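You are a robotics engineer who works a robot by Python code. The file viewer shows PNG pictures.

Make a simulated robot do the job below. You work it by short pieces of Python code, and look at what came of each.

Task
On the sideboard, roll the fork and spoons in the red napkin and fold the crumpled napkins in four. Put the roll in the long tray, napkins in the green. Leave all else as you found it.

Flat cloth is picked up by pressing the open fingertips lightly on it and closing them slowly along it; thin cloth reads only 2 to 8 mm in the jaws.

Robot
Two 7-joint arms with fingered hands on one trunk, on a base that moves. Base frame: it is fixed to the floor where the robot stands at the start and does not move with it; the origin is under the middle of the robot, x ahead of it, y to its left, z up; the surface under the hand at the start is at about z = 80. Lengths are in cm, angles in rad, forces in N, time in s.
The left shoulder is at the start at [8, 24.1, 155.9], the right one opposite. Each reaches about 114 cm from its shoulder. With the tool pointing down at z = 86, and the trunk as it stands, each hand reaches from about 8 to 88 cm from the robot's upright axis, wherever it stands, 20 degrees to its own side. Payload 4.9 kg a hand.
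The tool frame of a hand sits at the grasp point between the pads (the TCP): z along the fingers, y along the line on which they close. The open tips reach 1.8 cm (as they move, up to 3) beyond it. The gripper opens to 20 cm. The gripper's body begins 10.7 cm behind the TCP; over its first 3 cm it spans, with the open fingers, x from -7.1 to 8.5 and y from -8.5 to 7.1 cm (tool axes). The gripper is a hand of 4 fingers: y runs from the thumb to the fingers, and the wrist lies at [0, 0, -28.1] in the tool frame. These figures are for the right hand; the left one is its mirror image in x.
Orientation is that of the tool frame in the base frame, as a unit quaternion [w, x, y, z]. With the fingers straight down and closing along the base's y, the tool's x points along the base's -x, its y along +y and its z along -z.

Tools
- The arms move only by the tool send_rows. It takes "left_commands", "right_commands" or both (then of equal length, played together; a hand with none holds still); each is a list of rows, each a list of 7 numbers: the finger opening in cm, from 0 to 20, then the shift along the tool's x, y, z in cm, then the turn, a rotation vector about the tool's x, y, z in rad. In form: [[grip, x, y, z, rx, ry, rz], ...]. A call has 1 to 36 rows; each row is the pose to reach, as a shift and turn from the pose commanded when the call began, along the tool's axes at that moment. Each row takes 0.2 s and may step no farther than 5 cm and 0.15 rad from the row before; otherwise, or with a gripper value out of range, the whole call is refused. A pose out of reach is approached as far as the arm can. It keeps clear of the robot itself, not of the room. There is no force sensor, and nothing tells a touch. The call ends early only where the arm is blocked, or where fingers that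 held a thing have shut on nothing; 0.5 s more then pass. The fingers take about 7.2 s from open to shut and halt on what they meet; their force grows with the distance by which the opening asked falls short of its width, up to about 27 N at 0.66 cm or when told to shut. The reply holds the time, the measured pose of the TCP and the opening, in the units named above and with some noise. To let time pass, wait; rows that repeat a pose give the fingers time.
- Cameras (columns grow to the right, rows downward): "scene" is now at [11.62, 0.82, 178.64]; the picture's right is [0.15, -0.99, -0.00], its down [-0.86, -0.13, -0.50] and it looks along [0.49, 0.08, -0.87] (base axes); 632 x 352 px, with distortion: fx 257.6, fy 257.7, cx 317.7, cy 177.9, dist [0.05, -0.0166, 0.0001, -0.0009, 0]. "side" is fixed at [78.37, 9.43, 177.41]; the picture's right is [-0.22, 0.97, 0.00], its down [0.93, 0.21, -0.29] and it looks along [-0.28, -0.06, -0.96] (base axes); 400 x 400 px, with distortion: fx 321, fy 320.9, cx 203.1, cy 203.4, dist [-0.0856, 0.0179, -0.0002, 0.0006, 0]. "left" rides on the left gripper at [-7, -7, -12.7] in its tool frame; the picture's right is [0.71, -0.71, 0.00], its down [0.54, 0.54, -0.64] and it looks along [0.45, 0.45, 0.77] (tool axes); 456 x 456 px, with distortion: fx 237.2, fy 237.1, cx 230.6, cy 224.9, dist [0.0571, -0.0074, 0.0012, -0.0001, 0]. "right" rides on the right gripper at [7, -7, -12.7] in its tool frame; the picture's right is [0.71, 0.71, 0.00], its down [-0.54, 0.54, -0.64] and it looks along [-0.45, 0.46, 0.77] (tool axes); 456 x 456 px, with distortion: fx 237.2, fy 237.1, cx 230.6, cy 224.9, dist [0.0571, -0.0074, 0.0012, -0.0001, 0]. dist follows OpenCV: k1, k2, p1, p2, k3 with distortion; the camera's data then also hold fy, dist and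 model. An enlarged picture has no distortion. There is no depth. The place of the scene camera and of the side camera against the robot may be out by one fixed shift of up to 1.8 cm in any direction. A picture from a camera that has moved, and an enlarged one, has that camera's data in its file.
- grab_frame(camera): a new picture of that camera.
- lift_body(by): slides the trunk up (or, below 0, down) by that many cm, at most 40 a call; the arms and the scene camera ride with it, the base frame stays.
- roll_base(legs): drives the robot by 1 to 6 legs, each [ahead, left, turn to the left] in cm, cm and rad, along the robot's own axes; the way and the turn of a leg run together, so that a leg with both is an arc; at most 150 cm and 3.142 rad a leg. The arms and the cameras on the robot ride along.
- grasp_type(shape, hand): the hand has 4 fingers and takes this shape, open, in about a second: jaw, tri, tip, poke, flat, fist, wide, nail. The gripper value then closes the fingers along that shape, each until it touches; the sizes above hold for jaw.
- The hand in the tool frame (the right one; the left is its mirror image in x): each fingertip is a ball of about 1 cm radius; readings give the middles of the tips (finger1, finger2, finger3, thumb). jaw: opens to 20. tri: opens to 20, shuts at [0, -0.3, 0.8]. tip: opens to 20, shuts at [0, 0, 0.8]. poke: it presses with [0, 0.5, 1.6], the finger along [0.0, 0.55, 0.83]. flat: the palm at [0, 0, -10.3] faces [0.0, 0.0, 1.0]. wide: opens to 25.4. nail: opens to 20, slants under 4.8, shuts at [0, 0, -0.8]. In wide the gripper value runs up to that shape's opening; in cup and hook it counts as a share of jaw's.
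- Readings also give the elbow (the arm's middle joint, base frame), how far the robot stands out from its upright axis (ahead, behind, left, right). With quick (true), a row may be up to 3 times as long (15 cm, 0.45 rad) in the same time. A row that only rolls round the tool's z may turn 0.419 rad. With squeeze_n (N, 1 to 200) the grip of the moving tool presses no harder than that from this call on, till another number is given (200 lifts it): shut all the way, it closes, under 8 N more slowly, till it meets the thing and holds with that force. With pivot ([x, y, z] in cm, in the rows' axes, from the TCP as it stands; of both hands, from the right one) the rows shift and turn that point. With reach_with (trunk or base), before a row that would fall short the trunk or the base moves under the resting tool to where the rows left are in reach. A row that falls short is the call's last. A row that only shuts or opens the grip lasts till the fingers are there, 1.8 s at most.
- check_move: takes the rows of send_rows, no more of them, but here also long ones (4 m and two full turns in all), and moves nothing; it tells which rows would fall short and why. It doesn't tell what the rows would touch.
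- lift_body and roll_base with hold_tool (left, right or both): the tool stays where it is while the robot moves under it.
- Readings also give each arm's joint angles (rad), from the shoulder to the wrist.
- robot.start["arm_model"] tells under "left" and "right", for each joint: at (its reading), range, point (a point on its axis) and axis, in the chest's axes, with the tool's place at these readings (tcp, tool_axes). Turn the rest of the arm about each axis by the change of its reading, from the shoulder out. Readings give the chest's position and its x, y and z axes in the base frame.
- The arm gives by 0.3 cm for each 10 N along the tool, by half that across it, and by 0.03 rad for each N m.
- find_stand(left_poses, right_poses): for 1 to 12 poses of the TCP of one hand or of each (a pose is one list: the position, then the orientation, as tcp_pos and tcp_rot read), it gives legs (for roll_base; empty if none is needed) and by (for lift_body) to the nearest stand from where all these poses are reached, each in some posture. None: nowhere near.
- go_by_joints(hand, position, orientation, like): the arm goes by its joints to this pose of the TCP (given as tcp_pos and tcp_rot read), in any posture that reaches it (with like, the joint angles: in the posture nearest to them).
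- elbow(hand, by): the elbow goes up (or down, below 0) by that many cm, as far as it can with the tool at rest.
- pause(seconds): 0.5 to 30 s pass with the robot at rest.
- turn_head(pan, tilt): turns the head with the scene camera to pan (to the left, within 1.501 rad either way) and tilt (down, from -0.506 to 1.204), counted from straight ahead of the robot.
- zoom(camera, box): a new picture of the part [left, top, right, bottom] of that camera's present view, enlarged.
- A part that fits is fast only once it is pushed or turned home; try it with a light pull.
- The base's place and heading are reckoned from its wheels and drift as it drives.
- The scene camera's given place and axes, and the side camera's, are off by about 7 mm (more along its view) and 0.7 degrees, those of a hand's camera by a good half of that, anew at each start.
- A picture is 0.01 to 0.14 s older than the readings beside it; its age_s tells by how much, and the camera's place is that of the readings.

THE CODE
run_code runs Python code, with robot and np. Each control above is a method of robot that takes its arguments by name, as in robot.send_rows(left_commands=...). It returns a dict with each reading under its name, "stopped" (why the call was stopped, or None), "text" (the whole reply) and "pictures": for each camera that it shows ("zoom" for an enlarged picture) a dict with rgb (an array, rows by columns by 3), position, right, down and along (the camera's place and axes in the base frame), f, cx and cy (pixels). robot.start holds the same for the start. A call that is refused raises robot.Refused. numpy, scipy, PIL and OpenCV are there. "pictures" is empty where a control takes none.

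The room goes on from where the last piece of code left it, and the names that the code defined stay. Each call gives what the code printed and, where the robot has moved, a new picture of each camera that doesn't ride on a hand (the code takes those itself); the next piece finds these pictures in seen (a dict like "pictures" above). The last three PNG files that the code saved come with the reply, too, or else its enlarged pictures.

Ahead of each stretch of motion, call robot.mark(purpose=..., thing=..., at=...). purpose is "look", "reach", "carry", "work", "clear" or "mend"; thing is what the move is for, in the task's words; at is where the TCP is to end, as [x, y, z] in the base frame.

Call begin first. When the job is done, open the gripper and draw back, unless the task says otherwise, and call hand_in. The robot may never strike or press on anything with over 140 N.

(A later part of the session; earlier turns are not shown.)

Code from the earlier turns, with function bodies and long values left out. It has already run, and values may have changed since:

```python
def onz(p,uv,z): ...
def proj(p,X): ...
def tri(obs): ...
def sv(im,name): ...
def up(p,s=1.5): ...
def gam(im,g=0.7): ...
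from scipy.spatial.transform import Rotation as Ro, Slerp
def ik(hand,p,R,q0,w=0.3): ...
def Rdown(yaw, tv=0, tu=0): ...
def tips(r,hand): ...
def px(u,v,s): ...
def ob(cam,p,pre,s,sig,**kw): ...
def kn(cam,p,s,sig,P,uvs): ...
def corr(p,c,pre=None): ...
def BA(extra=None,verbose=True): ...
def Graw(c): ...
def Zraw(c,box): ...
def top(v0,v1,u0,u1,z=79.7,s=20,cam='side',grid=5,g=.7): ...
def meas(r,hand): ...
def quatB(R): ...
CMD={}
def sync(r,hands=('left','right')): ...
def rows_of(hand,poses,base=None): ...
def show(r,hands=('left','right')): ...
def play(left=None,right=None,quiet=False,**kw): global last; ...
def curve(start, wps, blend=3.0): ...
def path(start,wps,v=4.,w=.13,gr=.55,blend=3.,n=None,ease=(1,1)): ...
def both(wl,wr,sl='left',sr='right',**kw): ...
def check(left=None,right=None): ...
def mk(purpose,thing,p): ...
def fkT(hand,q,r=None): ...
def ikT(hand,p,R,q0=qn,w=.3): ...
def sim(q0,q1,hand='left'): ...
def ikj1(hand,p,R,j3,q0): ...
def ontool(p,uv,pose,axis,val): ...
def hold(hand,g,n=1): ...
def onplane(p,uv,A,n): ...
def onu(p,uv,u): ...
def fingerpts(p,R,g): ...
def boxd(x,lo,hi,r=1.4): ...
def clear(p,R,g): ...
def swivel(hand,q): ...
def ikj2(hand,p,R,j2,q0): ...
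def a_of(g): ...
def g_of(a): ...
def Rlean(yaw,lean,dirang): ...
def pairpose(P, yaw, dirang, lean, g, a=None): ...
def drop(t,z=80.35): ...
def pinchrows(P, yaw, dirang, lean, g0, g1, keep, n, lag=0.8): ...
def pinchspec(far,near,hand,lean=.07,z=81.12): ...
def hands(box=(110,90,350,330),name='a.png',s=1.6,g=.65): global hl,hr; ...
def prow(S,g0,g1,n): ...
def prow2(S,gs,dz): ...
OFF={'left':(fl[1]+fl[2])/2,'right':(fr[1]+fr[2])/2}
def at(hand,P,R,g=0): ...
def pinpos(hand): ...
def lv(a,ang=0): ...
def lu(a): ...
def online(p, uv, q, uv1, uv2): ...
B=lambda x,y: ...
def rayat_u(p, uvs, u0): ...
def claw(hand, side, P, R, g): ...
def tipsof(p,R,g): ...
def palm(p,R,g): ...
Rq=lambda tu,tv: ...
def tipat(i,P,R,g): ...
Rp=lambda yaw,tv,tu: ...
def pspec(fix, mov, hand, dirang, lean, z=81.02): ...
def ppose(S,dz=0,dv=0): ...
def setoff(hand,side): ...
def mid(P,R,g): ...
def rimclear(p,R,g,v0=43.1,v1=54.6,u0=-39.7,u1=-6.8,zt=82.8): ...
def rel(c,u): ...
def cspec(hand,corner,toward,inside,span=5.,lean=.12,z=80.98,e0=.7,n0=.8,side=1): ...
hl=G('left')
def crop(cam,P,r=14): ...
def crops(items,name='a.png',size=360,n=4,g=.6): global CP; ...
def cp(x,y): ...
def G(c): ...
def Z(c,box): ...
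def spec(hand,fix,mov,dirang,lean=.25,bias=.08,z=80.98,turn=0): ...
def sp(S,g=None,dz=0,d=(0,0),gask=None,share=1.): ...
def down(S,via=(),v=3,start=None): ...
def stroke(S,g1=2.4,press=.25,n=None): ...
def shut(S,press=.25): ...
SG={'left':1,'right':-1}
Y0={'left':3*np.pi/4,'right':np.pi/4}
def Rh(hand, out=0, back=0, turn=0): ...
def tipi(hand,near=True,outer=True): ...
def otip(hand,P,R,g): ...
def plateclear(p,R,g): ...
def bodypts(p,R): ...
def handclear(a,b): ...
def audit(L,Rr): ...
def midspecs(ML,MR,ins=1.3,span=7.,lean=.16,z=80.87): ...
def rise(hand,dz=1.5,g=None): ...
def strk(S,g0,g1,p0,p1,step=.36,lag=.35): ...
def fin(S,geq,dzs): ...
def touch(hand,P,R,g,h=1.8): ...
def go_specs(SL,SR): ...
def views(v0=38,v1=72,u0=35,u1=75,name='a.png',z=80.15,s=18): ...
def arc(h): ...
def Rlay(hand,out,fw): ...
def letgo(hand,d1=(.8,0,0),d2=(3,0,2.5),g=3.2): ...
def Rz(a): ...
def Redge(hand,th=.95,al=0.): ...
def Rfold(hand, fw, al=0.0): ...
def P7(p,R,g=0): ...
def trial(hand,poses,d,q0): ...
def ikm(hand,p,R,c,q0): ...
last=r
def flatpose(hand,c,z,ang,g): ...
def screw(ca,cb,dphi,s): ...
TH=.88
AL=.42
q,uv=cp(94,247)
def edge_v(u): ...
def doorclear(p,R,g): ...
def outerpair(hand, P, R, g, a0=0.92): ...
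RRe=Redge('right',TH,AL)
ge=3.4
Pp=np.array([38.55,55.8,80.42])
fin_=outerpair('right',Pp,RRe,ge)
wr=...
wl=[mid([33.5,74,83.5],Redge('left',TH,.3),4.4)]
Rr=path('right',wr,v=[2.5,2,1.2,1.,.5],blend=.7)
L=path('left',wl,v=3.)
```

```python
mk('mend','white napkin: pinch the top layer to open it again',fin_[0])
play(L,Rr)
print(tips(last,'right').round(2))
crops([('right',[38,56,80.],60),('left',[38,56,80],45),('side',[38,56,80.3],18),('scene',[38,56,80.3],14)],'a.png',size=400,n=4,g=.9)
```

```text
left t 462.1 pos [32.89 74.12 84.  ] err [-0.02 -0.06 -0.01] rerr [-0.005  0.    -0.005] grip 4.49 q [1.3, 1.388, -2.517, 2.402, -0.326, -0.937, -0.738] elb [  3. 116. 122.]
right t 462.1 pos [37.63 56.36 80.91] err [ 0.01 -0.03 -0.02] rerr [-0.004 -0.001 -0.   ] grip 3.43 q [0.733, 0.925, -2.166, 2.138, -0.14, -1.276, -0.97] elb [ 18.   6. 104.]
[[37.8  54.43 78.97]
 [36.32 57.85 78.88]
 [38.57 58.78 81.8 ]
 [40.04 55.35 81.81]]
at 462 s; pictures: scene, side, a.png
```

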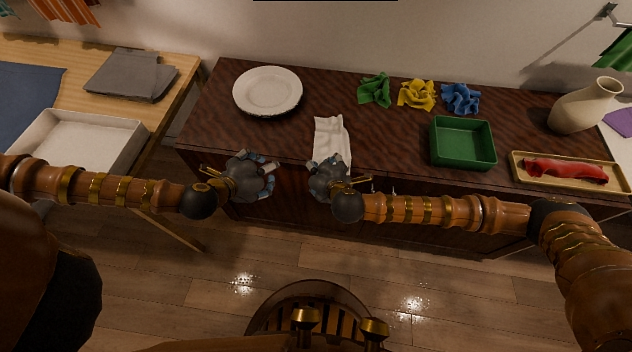

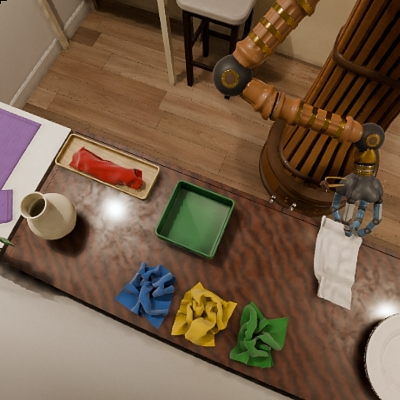

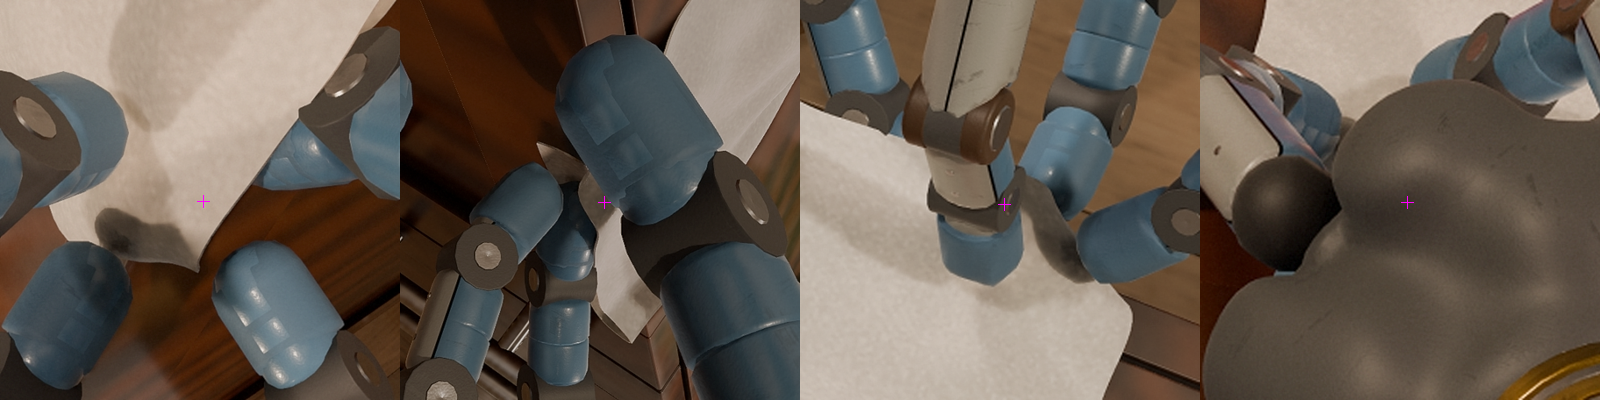

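```python
play(None,hold('right',0,2),squeeze_n=8)
print(last['right_fingertips'])
OFF['right']=np.array([0,0,.7]);P0=pinpos('right')
Rr=path('right',[at('right',P0+[.2,-.5,3.5],RRe,0)],v=1.)
try: play(None,Rr)
except RuntimeError as e: print(e)
print(last['right_fingertips'])
crops([('right',[38.5,55,83.],70),('left',[38,56,81],55),('side',[38,56,81.3],24),('scene',[38,56,81.3],18)],'a.png',size=400,n=4,g=.9)
print([l for l in last['text'].split('\n') if 'allow' in l])
```

```text
right t 464.3 pos [37.58 56.34 81.01] err [-0.03 -0.05  0.08] rerr [-0.004 -0.001 -0.   ] grip 0.0 q [0.733, 0.925, -2.166, 2.14, -0.14, -1.278, -0.97] elb [ 18.   6. 104.]
[[1.18, 0.25, 1.04], [0.02, 0.92, 1.15], [-1.04, -0.1, 1.03], [0.02, -1.12, 0.96]]
right t 465.8 pos [37.77 55.84 84.42] err [-0.05 -0.05 -0.01] rerr [-0.006  0.001  0.001] grip 0.0 q [0.737, 0.962, -2.124, 2.21, -0.084, -1.323, -0.995] elb [ 19.   6. 106.]
[[1.18, 0.25, 1.04], [-0.18, 1.02, 1.19], [-1.14, -0.08, 1.13], [0.02, -1.12, 0.96]]
["right joints allow a turn about the tool's z of: [4.887, -2.967]"]
at 466 s; pictures: scene, side, a.png
```

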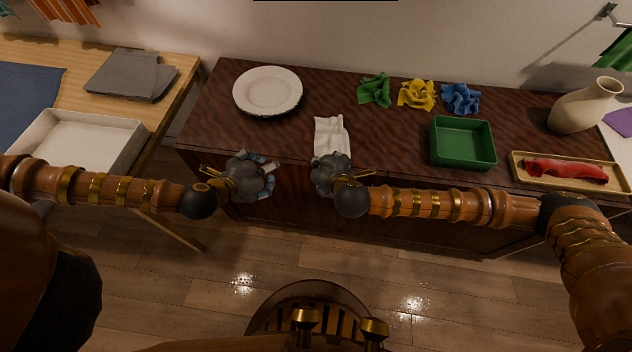

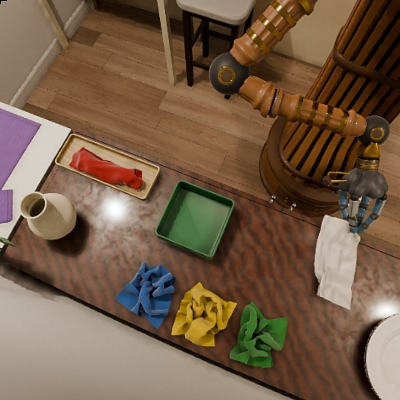

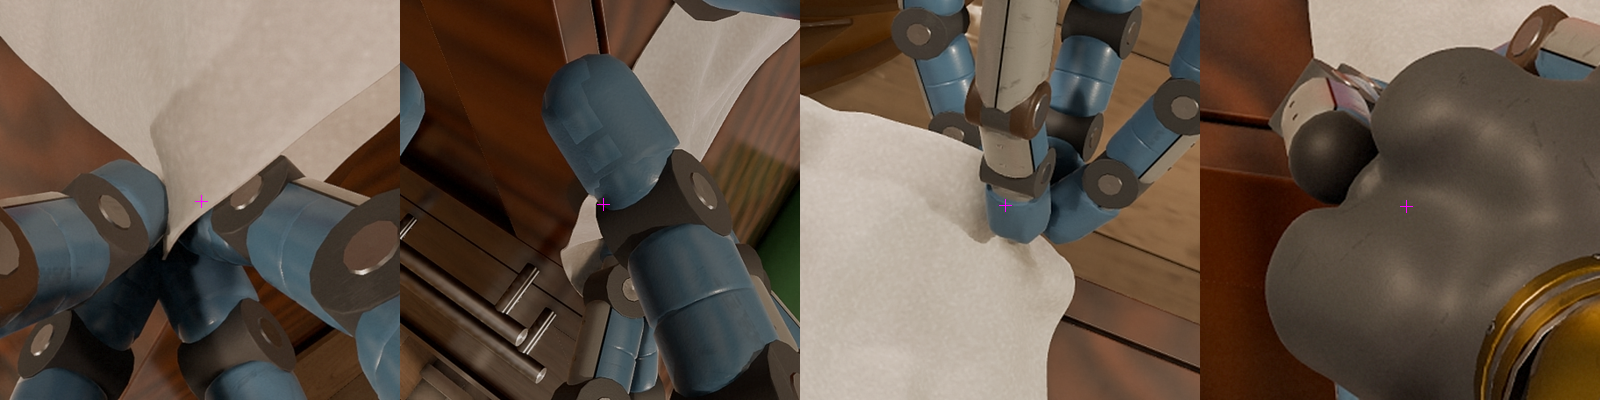

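```python
def roll(R,a): return R@Ro.from_rotvec([0,0,a]).as_matrix()
wr=[at('right',[39.5,53,87.3],roll(RRe,.7),0),at('right',[41,48,89],roll(RRe,1.4),0),at('right',[42,43.5,88.2],roll(RRe,2.0),0)]
RLe=Redge('left',TH,.25)
wl=[mid([33.,62,80.],RLe,5.5)]
Rr=path('right',wr,v=1.5,w=.14,blend=2);L=path('left',wl,v=2.,n=len(Rr))
audit(L,Rr);print(min(doorclear(*a) for a in L));check(L,Rr)
mk('mend','white napkin: turn the top layer open',wr[-1][0])
try: play(L,Rr)
except RuntimeError as e: print(e)
views(30,70,35,72)
hands((60,40,400,380),'b.png',1.6)
```

```text
n 17 plate 21.94 hands 5.76 green tray L/R 38.43 17.57 lowest 76.65 82.17
3.33
every row is in reach
left fingertips at the last pose, as now bent (base frame): [[42.6, 58.1, 78.3], [40.8, 54.1, 78.3], [43.3, 52.9, 81.7], [45.2, 57.0, 81.7]]
right fingertips at the last pose, as now bent (base frame): [[48.6, 37.1, 87.8], [49.6, 36.2, 88.6], [49.4, 34.9, 88.2], [48.4, 35.3, 87.2]]
left t 469.8 pos [32.35 62.08 80.51] err [-0.05 -0.08  0.  ] rerr [ 0.004 -0.001 -0.002] grip 5.46 q [1.087, 1.087, -2.475, 2.334, -0.312, -1.262, -0.806] elb [  9. 107. 109.]
right t 469.8 pos [41.5  43.18 88.72] err [-0.01 -0.1   0.07] rerr [-0.001 -0.003  0.001] grip 0.0 q [1.55, 0.522, -2.11, 2.325, 0.131, -1.176, 0.068] elb [-6.  6. 93.]
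at 470 s; pictures: scene, side, a.png, b.png
```

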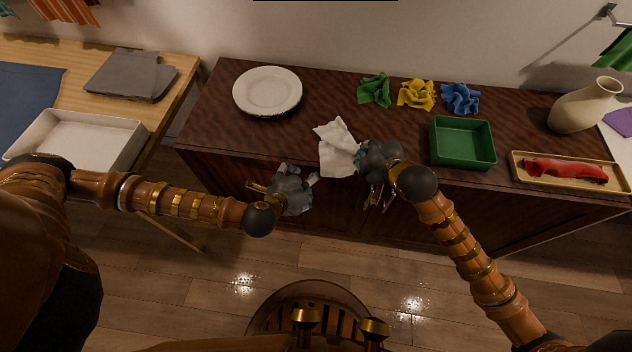

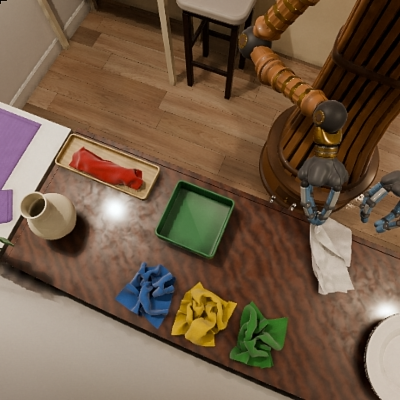

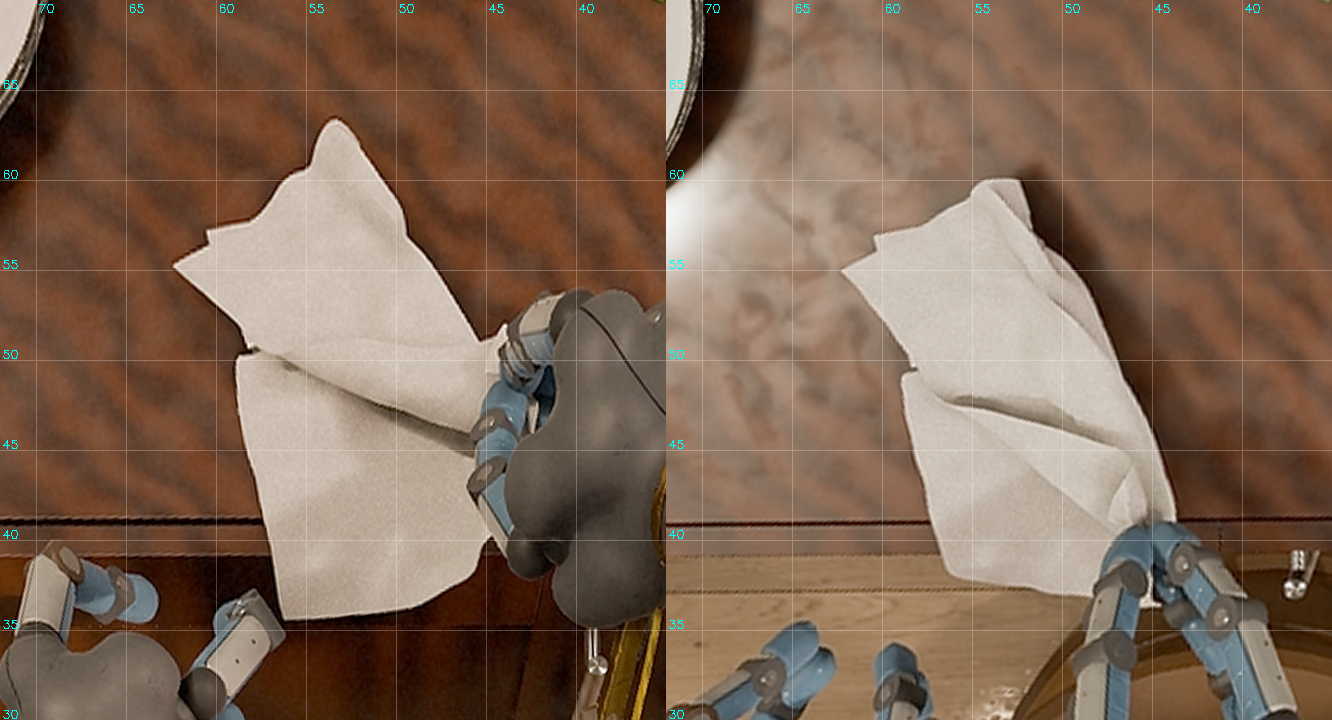

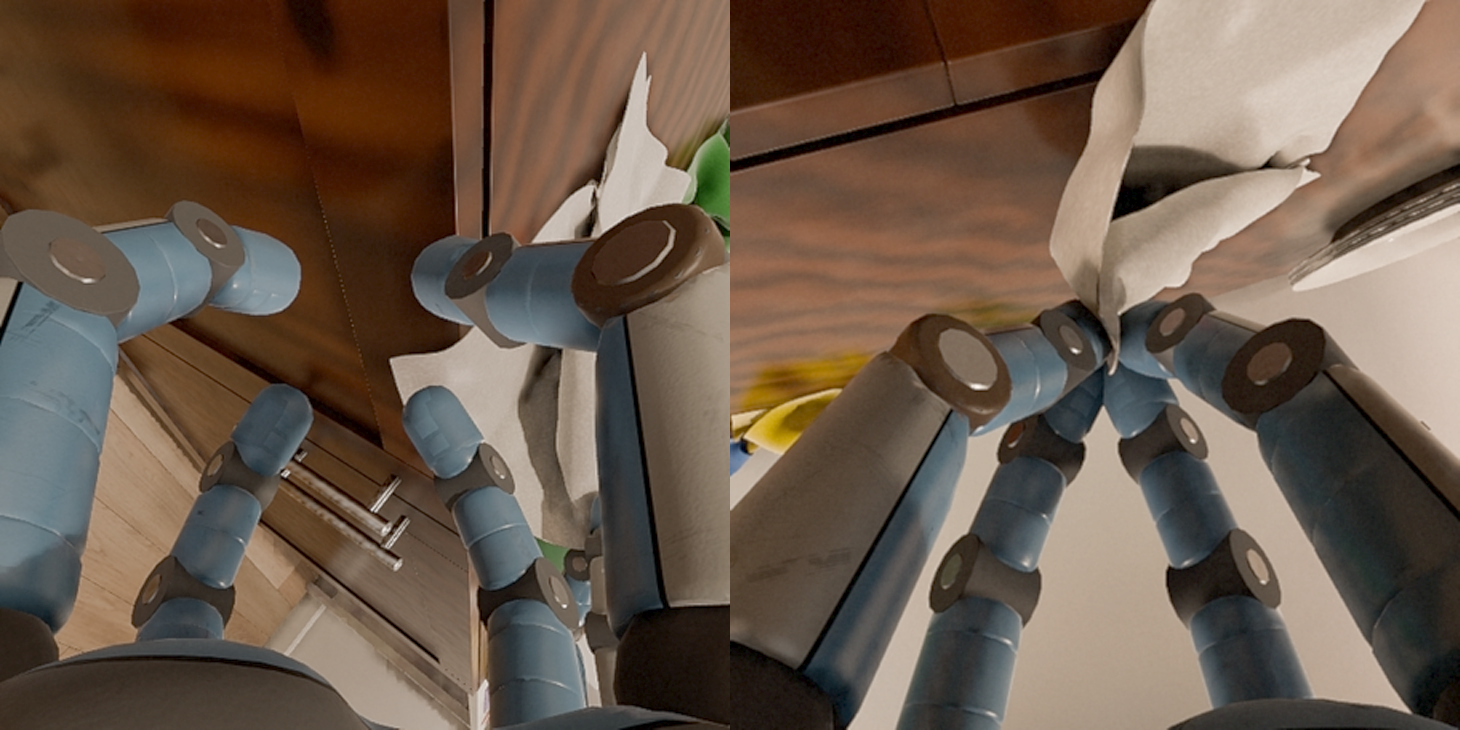

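```python
print(tri([(hl,px(389,358,1.6)),(G('side'),proj(G('side'),[[38.1,56.4,80.15]])[0])]))
def lowerpair(hand,P,R,g):
    # P: middle of the two lower (near) tips
    dn=Rdown(Y0[hand]).T@np.array([-1.,0,0]);return (np.array(P,float)-R@(a_of(g)*dn+[0,0,.8]),R,g)
RLe=Redge('left',.92,.08);uc=54.6
wl=[lowerpair('left',[34.5,uc+1,76.5],RLe,7.3),lowerpair('left',[37.7,uc,76.35],RLe,7.3),lowerpair('left',[37.75,uc,78.6],RLe,4.5),mid([38.35,uc,80.45],RLe,3.)]
L=path('left',wl,v=[2,1.2,.6,.6],blend=.6)
audit(L,[]);print([doorclear(*a) for a in L]);check(L)
print(tipsof(*wl[1]));print(tipsof(wl[-1][0],RLe,.6),doorclear(wl[-1][0],RLe,.6))
```

```text
(array([36.78, 57.12, 77.49]), [0.37, 0.37])
n 17 plate 24.56 hands 0.83 green tray L/R 28.49 17.57 lowest 74.98 85.63
[np.float64(3.12), np.float64(2.55), np.float64(1.82), np.float64(1.19), np.float64(0.75), np.float64(0.65), np.float64(0.6), np.float64(0.39), np.float64(0.28), np.float64(0.26), np.float64(0.27), np.float64(0.28), np.float64(0.34), np.float64(0.46), np.float64(0.63), np.float64(0.76), np.float64(0.8)]
every row is in reach
left fingertips at the last pose, as now bent (base frame): [[46.1, 50.2, 78.4], [44.8, 45.2, 78.4], [47.8, 44.5, 82.5], [49.2, 49.5, 82.5]]
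[[41.4 51.  81.6]
 [37.4 51.3 76.4]
 [38.  57.9 76.4]
 [41.9 57.6 81.6]]
[[38.8 53.6 81.2]
 [37.7 53.7 79.7]
 [37.9 55.6 79.7]
 [39.  55.5 81.2]] 0.18
at 470 s; pictures: scene, side
```

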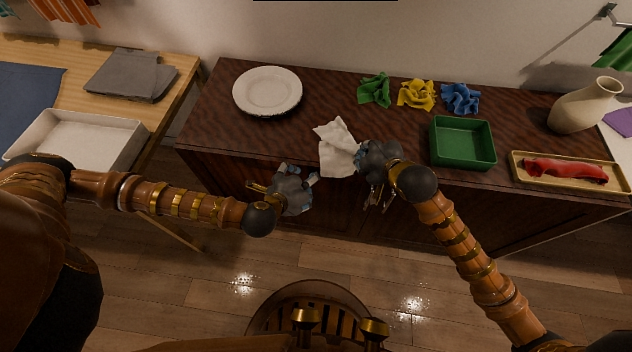

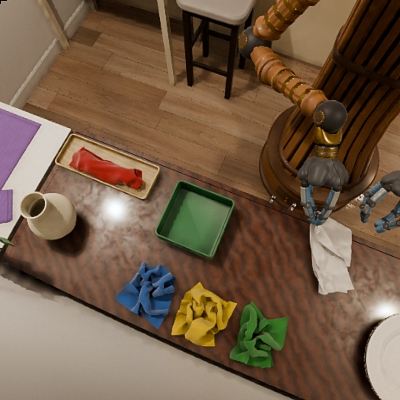

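```python
wr=[at('right',[41.3,39,85],roll(RRe,2.7),0)]
Rr=path('right',wr,v=1.5,w=.14)
wl=[otip('left',[34.8,57.5,76.6],RLe,7.0),otip('left',[37.95,56.0,76.4],RLe,7.0),otip('left',[37.95,56.0,78.3],RLe,5.0),mid([38.35,55.2,80.45],RLe,2.8)]
L=path('left',wl,v=[2,1.2,.6,.6],blend=.6)
audit(L,Rr);print(min(doorclear(*a) for a in L),min(doorclear(*a) for a in Rr));check(L,Rr+[Rr[-1]]*(len(L)-len(Rr)))
mk('mend','white napkin: pinch the bottom corner',wl[-1][0])
k=[i for i,a in enumerate(L) if a[0][0]>wl[1][0][0]-.3][0]+1;print(k,len(L))
try: play(L[:k],Rr)
except RuntimeError as e: print(e)
hands((60,40,400,380),'b.png',1.6)
```

```text
n 17 plate 25.86 hands 2.24 green tray L/R 27.04 12.16 lowest 75.02 82.41
0.28 2.76
every row is in reach
left fingertips at the last pose, as now bent (base frame): [[46.2, 50.8, 78.4], [44.9, 45.8, 78.4], [47.9, 45.1, 82.5], [49.2, 50.1, 82.5]]
right fingertips at the last pose, as now bent (base frame): [[47.7, 32.7, 85.3], [48.1, 31.4, 85.4], [47.4, 30.5, 84.5], [46.7, 31.7, 84.0]]
9 17
left t 472.8 pos [38.85 52.88 79.77] err [-0.02 -0.03  0.04] rerr [ 0.003 -0.    -0.003] grip 6.67 q [0.866, 0.798, -2.201, 2.121, -0.298, -1.452, -0.883] elb [ 11.  96. 100.]
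right t 472.8 pos [40.79 38.67 85.48] err [-0.02 -0.11  0.03] rerr [ 0.003 -0.001  0.005] grip 0.0 q [1.602, 0.689, -2.187, 2.297, 0.159, -1.016, 0.862] elb [-7. -0. 97.]
at 473 s; pictures: scene, side, b.png
```

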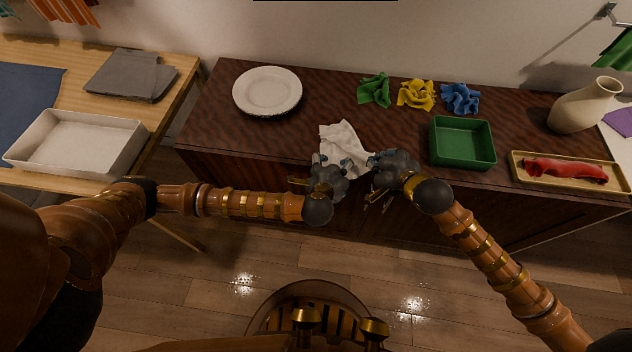

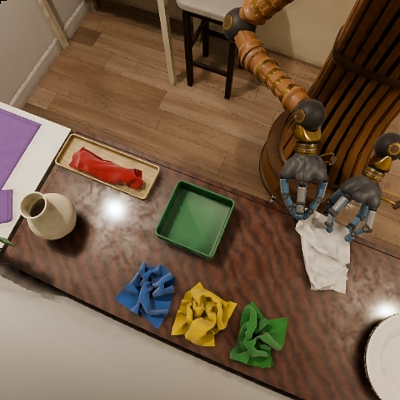

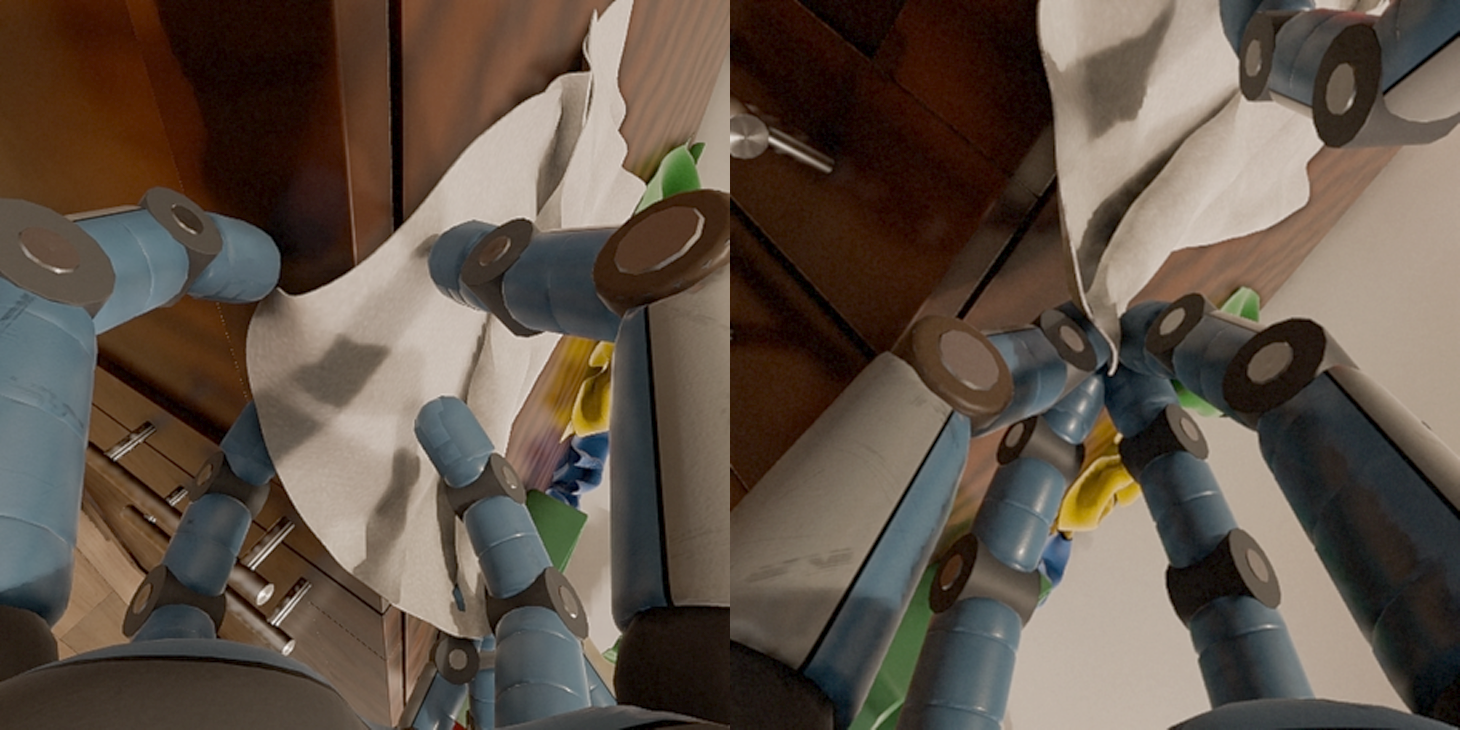

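```python
wl=[otip('left',[37.9,55.9,78.2],RLe,5.2),mid([38.35,53.5,80.45],RLe,2.8)]
L=path('left',wl,v=.7,blend=.6)
print(min(doorclear(*a) for a in L));audit(L,[])
play(L,quiet=True)
hands((100,80,360,340),'a.png',1.6)
play(hold('left',0,2),squeeze_n=8)
print(last['left_fingertips'])
hands((100,80,360,340),'b.png',1.6)
```

```text
0.31
n 9 plate 25.91 hands 2.28 green tray L/R 27.13 12.16 lowest 75.55 82.41
left t 478.7 pos [37.72 53.57 81.08] err [0.   0.02 0.15] rerr [ 0.002 -0.003 -0.005] grip 0.0 q [0.887, 0.813, -2.222, 2.171, -0.302, -1.482, -0.885] elb [ 11.  97. 100.]
[[-1.49, 0.39, 1.24], [-0.22, 1.04, 1.34], [1.22, -0.08, 1.14], [0.02, -0.7, 1.1]]
at 479 s; pictures: scene, side, a.png, b.png
```

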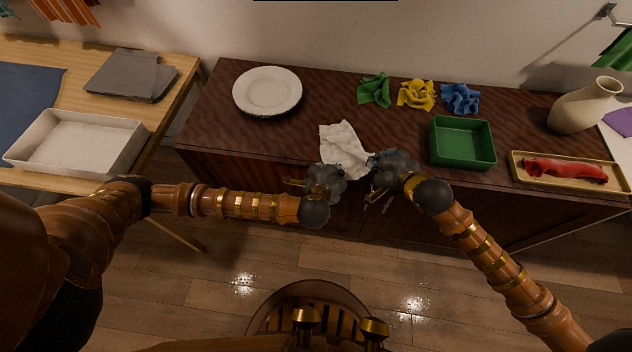

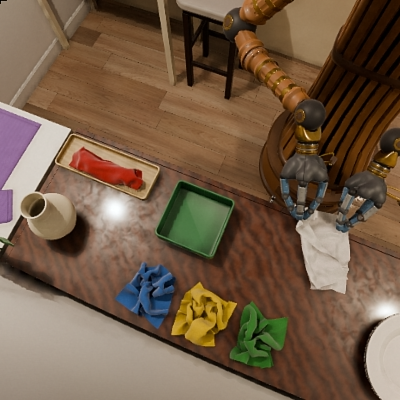

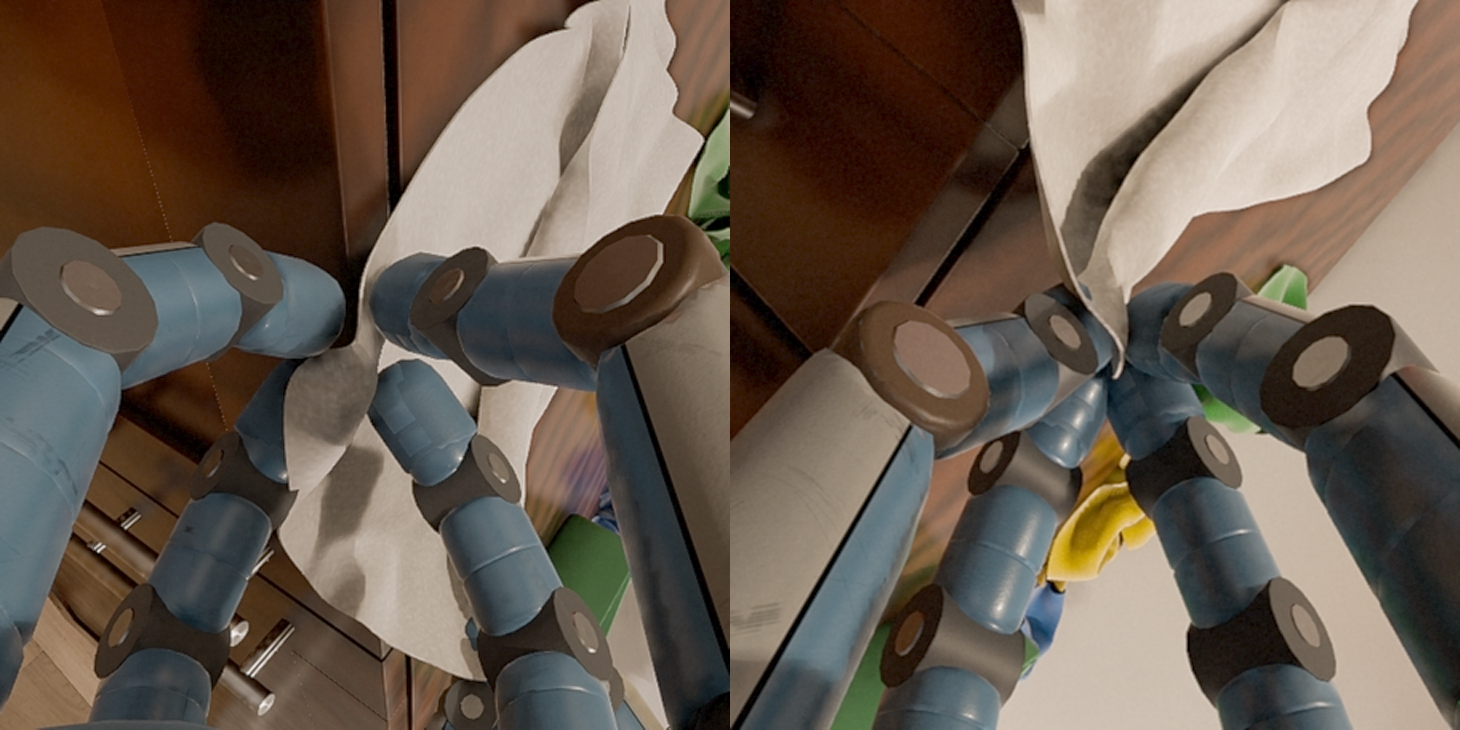

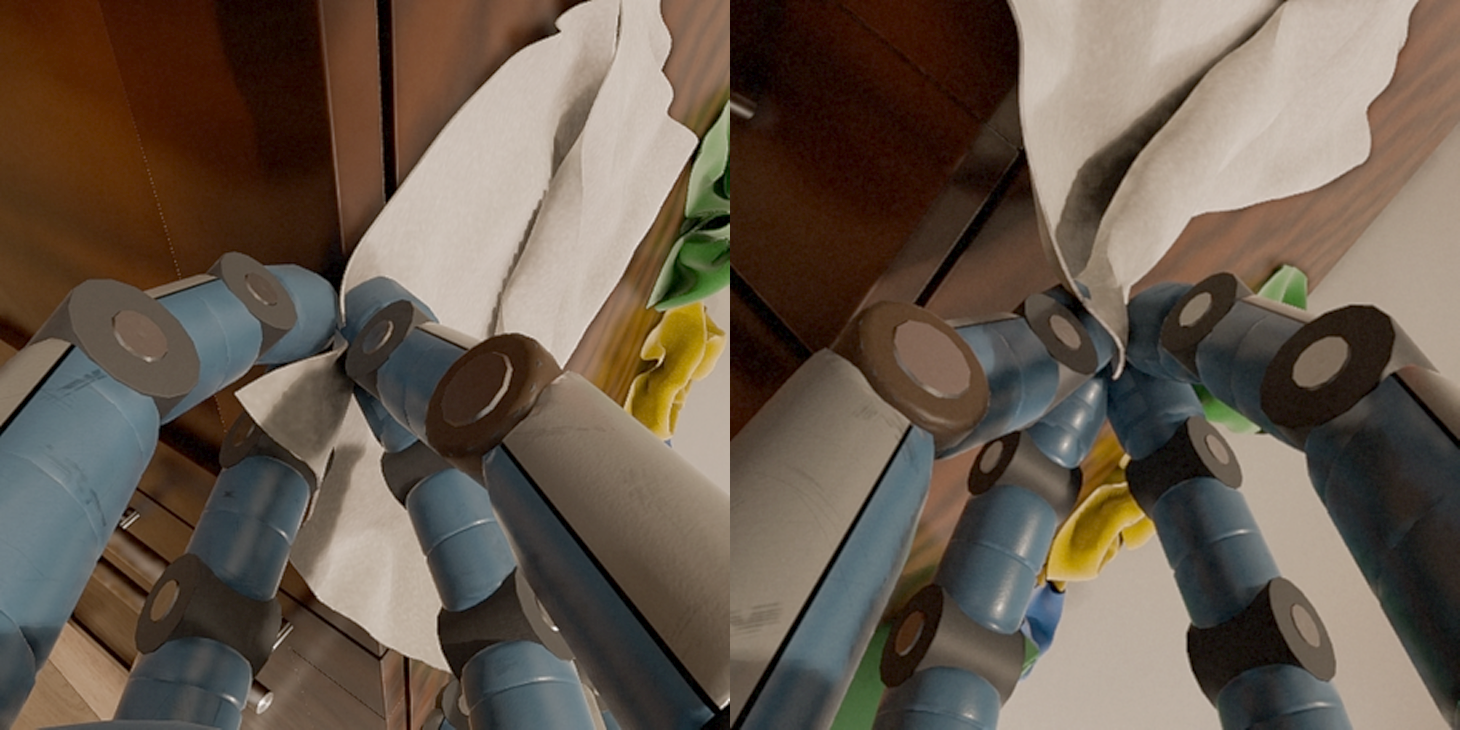

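```python
def bodypts(p,R,hand=None):
    o=[(np.array(p)+R@np.array([0,0,z]),r) for z,r in[(-13.5,7.0),(-18,5.5),(-24,5),(-28,5.5)]]
    if hand: o+=[(np.array(p)+R@np.array([-7*SG[hand],-7,-13.5]),2.5)]
    return o
def handclear(a,b):
    A=fingerpts(*a)+bodypts(*a[:2],'left');B=fingerpts(*b)+bodypts(*b[:2],'right')
    PA=np.array([x for x,_ in A]);rA=np.array([r for _,r in A]);PB=np.array([x for x,_ in B]);rB=np.array([r for _,r in B])
    return round(float((np.linalg.norm(PA[:,None]-PB[None],axis=2)-rA[:,None]-rB[None]).min()),2)
OFF['left']=np.array([0,0,1.]);OFF['right']=np.array([0,0,1.])
print(pinpos('left'),pinpos('right'))
RLh=Rh('left',.25,.35);RRh=roll(Rh('right',.25,.35),2.85)
wl=[at('left',[39.5,55,85],Rh('left',.1,.8),0),at('left',[46,61,96],Rh('left',.2,.55),0),at('left',[54,63.5,109],RLh,0)]
wr=[at('right',[41.5,39,87],roll(Rh('right',.28,.8),2.75),0),at('right',[46,43,96],roll(Rh('right',.26,.55),2.8),0),at('right',[54,45,109],RRh,0)]
L,Rr=both(wl,wr,v=[1.5,2.5,2.5],blend=3)
print(Ro.from_matrix(wr[0][1]@CMD['right'][1].T).as_rotvec())
print([round(float(np.linalg.norm((a[0]+a[1]@OFF['left'])-(b[0]+b[1]@OFF['right']))),1) for a,b in zip(L,Rr)])
audit(L,Rr);check(L,Rr)
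```

```text
[38.50861141 53.48728395 80.32883597] [41.51112594 39.09428305 84.80885466]
[ 0.20120353  0.13139167 -0.24262729]
[15.4, 15.6, 15.8, 16.1, 16.2, 16.4, 16.6, 16.8, 17.1, 17.5, 17.8, 18.0, 18.1, 18.2, 18.3, 18.4, 18.5, 18.5]
n 18 plate 22.15 hands 3.17 green tray L/R 29.54 12.24 lowest 78.81 82.62
every row is in reach
left fingertips at the last pose, as now bent (base frame): [[62.8, 54.4, 108.3], [62.9, 52.9, 108.6], [64.4, 52.5, 109.5], [64.4, 53.8, 109.0]]
right fingertips at the last pose, as now bent (base frame): [[61.7, 36.1, 109.5], [61.5, 34.7, 109.0], [60.1, 34.5, 108.5], [59.9, 35.9, 108.8]]
at 479 s; pictures: scene, side
```

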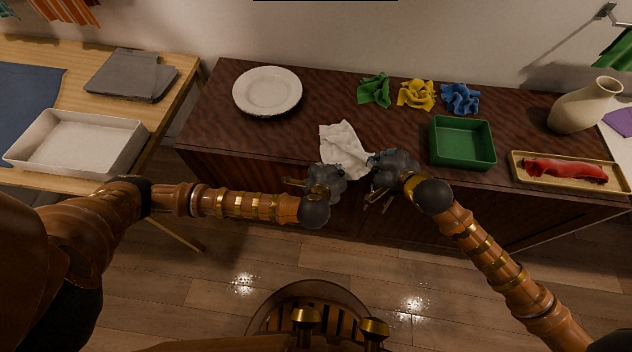

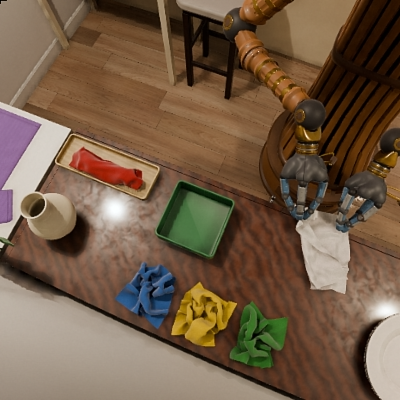

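```python
wl=[at('left',[39.5,55,85],Rh('left',.1,.8),0),at('left',[48,61,97],Rh('left',.2,.55),0),at('left',[64,65.,108.5],RLh,0)]
wr=[at('right',[41.5,39,87],roll(Rh('right',.28,.8),2.75),0),at('right',[48,43,97],roll(Rh('right',.26,.55),2.8),0),at('right',[64,46.5,108.5],RRh,0)]
L,Rr=both(wl,wr,v=[1.5,2.5,2.5],blend=3,ease=(1,2))
audit(L,Rr);check(L,Rr)
mk('mend','white napkin: lift it to hang open',wl[-1][0])
try: play(L,Rr)
except RuntimeError as e: print(e)
q=Z('scene',[250,0,420,150]);sv(gam(up(q,1.5),.8),'a.png')
hands((40,20,420,400),'b.png',1.6)
```

```text
n 21 plate 20.95 hands 3.09 green tray L/R 29.55 12.25 lowest 78.84 82.65
every row is in reach
left fingertips at the last pose, as now bent (base frame): [[72.9, 54.2, 107.8], [73.0, 52.7, 108.1], [74.5, 52.3, 109.0], [74.5, 53.6, 108.6]]
right fingertips at the last pose, as now bent (base frame): [[71.8, 35.9, 109.0], [71.6, 34.5, 108.6], [70.2, 34.2, 108.0], [70.0, 35.7, 108.3]]
left t 484.2 pos [ 63.58  65.19 109.48] err [-0.09 -0.05  0.07] rerr [ 0.001 -0.005  0.   ] grip 0.0 q [0.681, 1.297, -1.232, 1.658, 1.206, -1.497, -1.546] elb [ 25.  99. 122.]
right t 484.2 pos [ 63.55  46.21 109.45] err [-0.11 -0.04  0.04] rerr [ 0.003  0.002 -0.006] grip 0.0 q [0.422, 1.091, -0.944, 1.635, 0.922, -1.731, 1.318] elb [ 29.  13. 114.]
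at 485 s; pictures: scene, side, a.png, b.png
```

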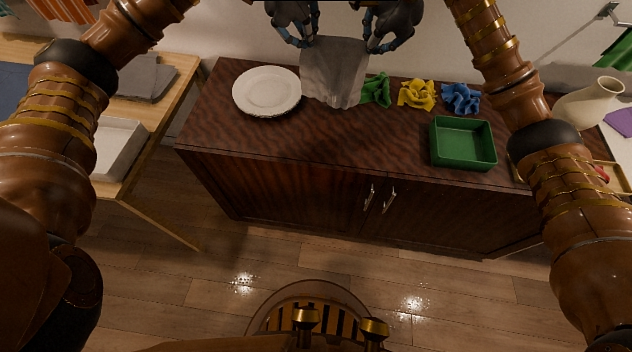

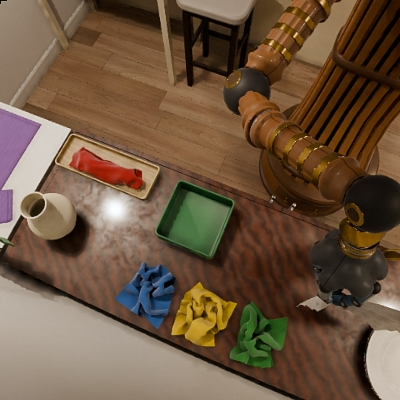

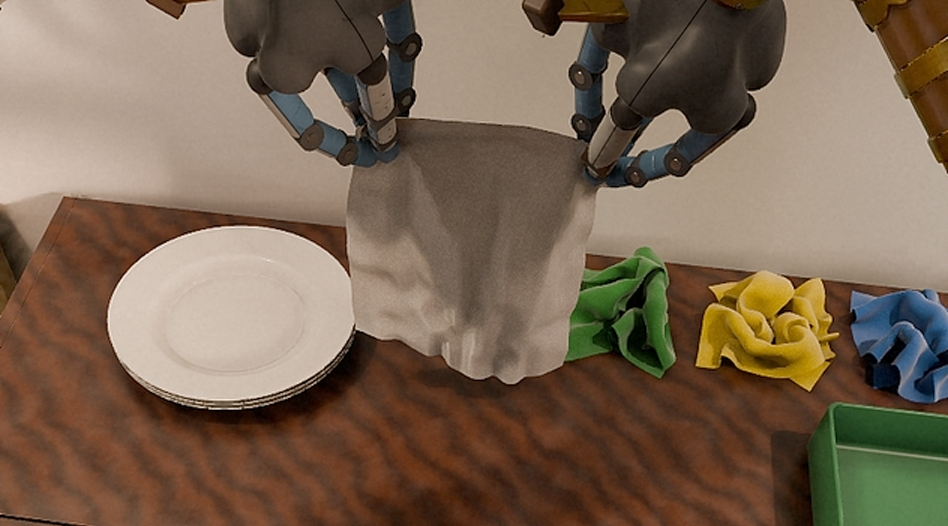

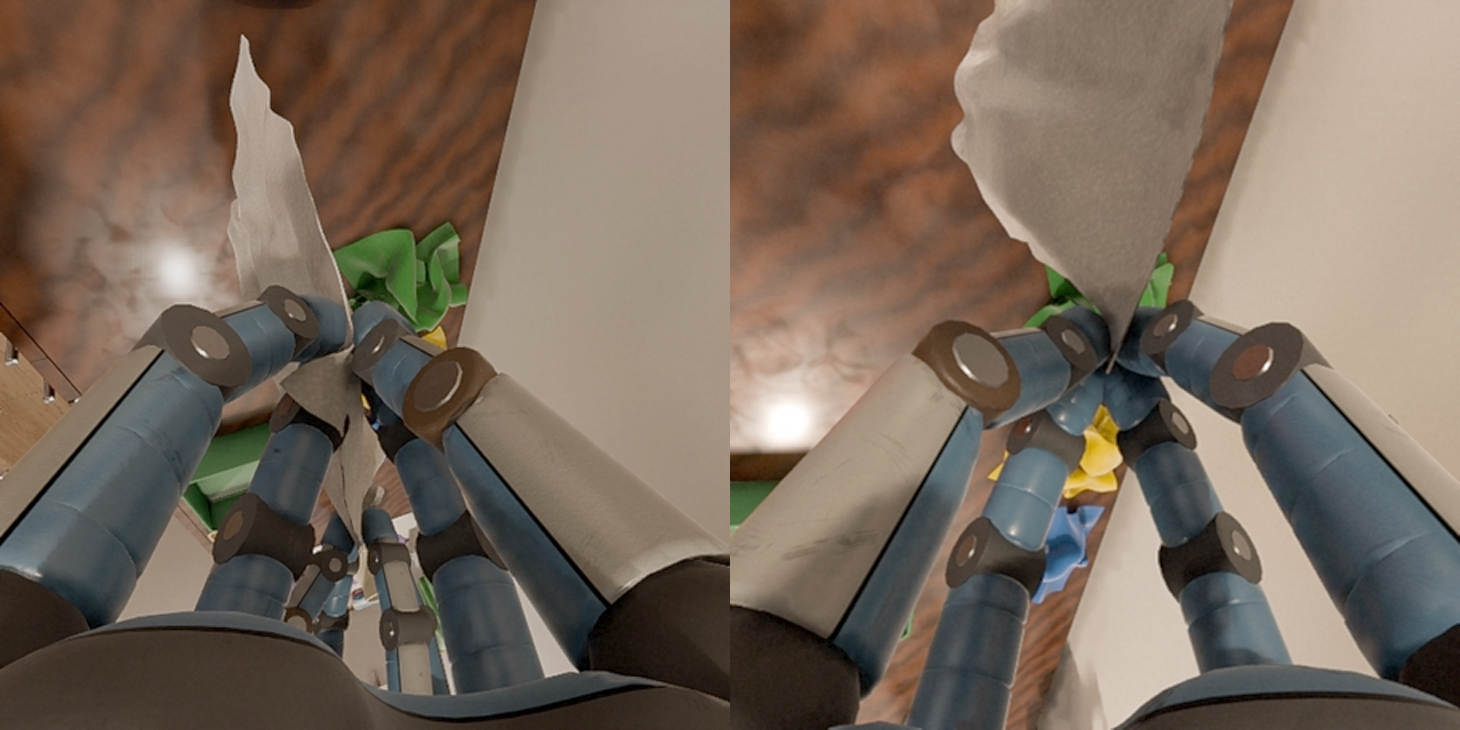

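```python
uc=55.5;D=21.
def Rfl(hand,fw,out=.2):
    R=Rlay(hand,out,fw);return R if hand=='left' else roll(R,2.95)
prof=[(63.6,105,-.35),(57,102.2,-.45),(44.5,91.8,-.6)]
wl=[at('left',[v,uc+D/2,z],Rfl('left',f),0) for v,z,f in prof];wr=[at('right',[v,uc-D/2,z],Rfl('right',f),0) for v,z,f in prof]
L,Rr=both(wl,wr,v=[1.2,1.5,1.8],blend=2,ease=(1,1.5))
audit(L,Rr);check(L,Rr)
mk('work','white napkin: lay its lower half flat',wl[-1][0])
try: play(L,Rr)
except RuntimeError as e: print(e)
views(36,72,35,75)
hands((40,20,420,400),'b.png',1.6)
```

```text
n 20 plate 17.57 hands 7.43 green tray L/R 43.1 20.01 lowest 90.45 90.51
every row is in reach
left fingertips at the last pose, as now bent (base frame): [[54.2, 58.5, 90.9], [54.2, 57.0, 91.2], [55.5, 56.5, 92.3], [55.6, 57.9, 91.9]]
right fingertips at the last pose, as now bent (base frame): [[52.3, 37.6, 92.5], [52.1, 36.3, 92.0], [50.8, 36.1, 91.2], [50.7, 37.6, 91.4]]
left t 489.4 pos [43.8  65.95 92.66] err [-0.14 -0.25  0.05] rerr [-0.001 -0.002 -0.001] grip 0.0 q [1.154, 0.965, -1.77, 2.306, 0.553, -1.372, -1.314] elb [  7. 106. 107.]
right t 489.4 pos [43.8  44.96 92.65] err [-0.14  0.16  0.04] rerr [ 0.006  0.001 -0.002] grip 0.0 q [0.96, 0.553, -1.548, 2.274, 0.305, -1.639, 1.433] elb [ 7. 10. 95.]
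at 490 s; pictures: scene, side, a.png, b.png
```

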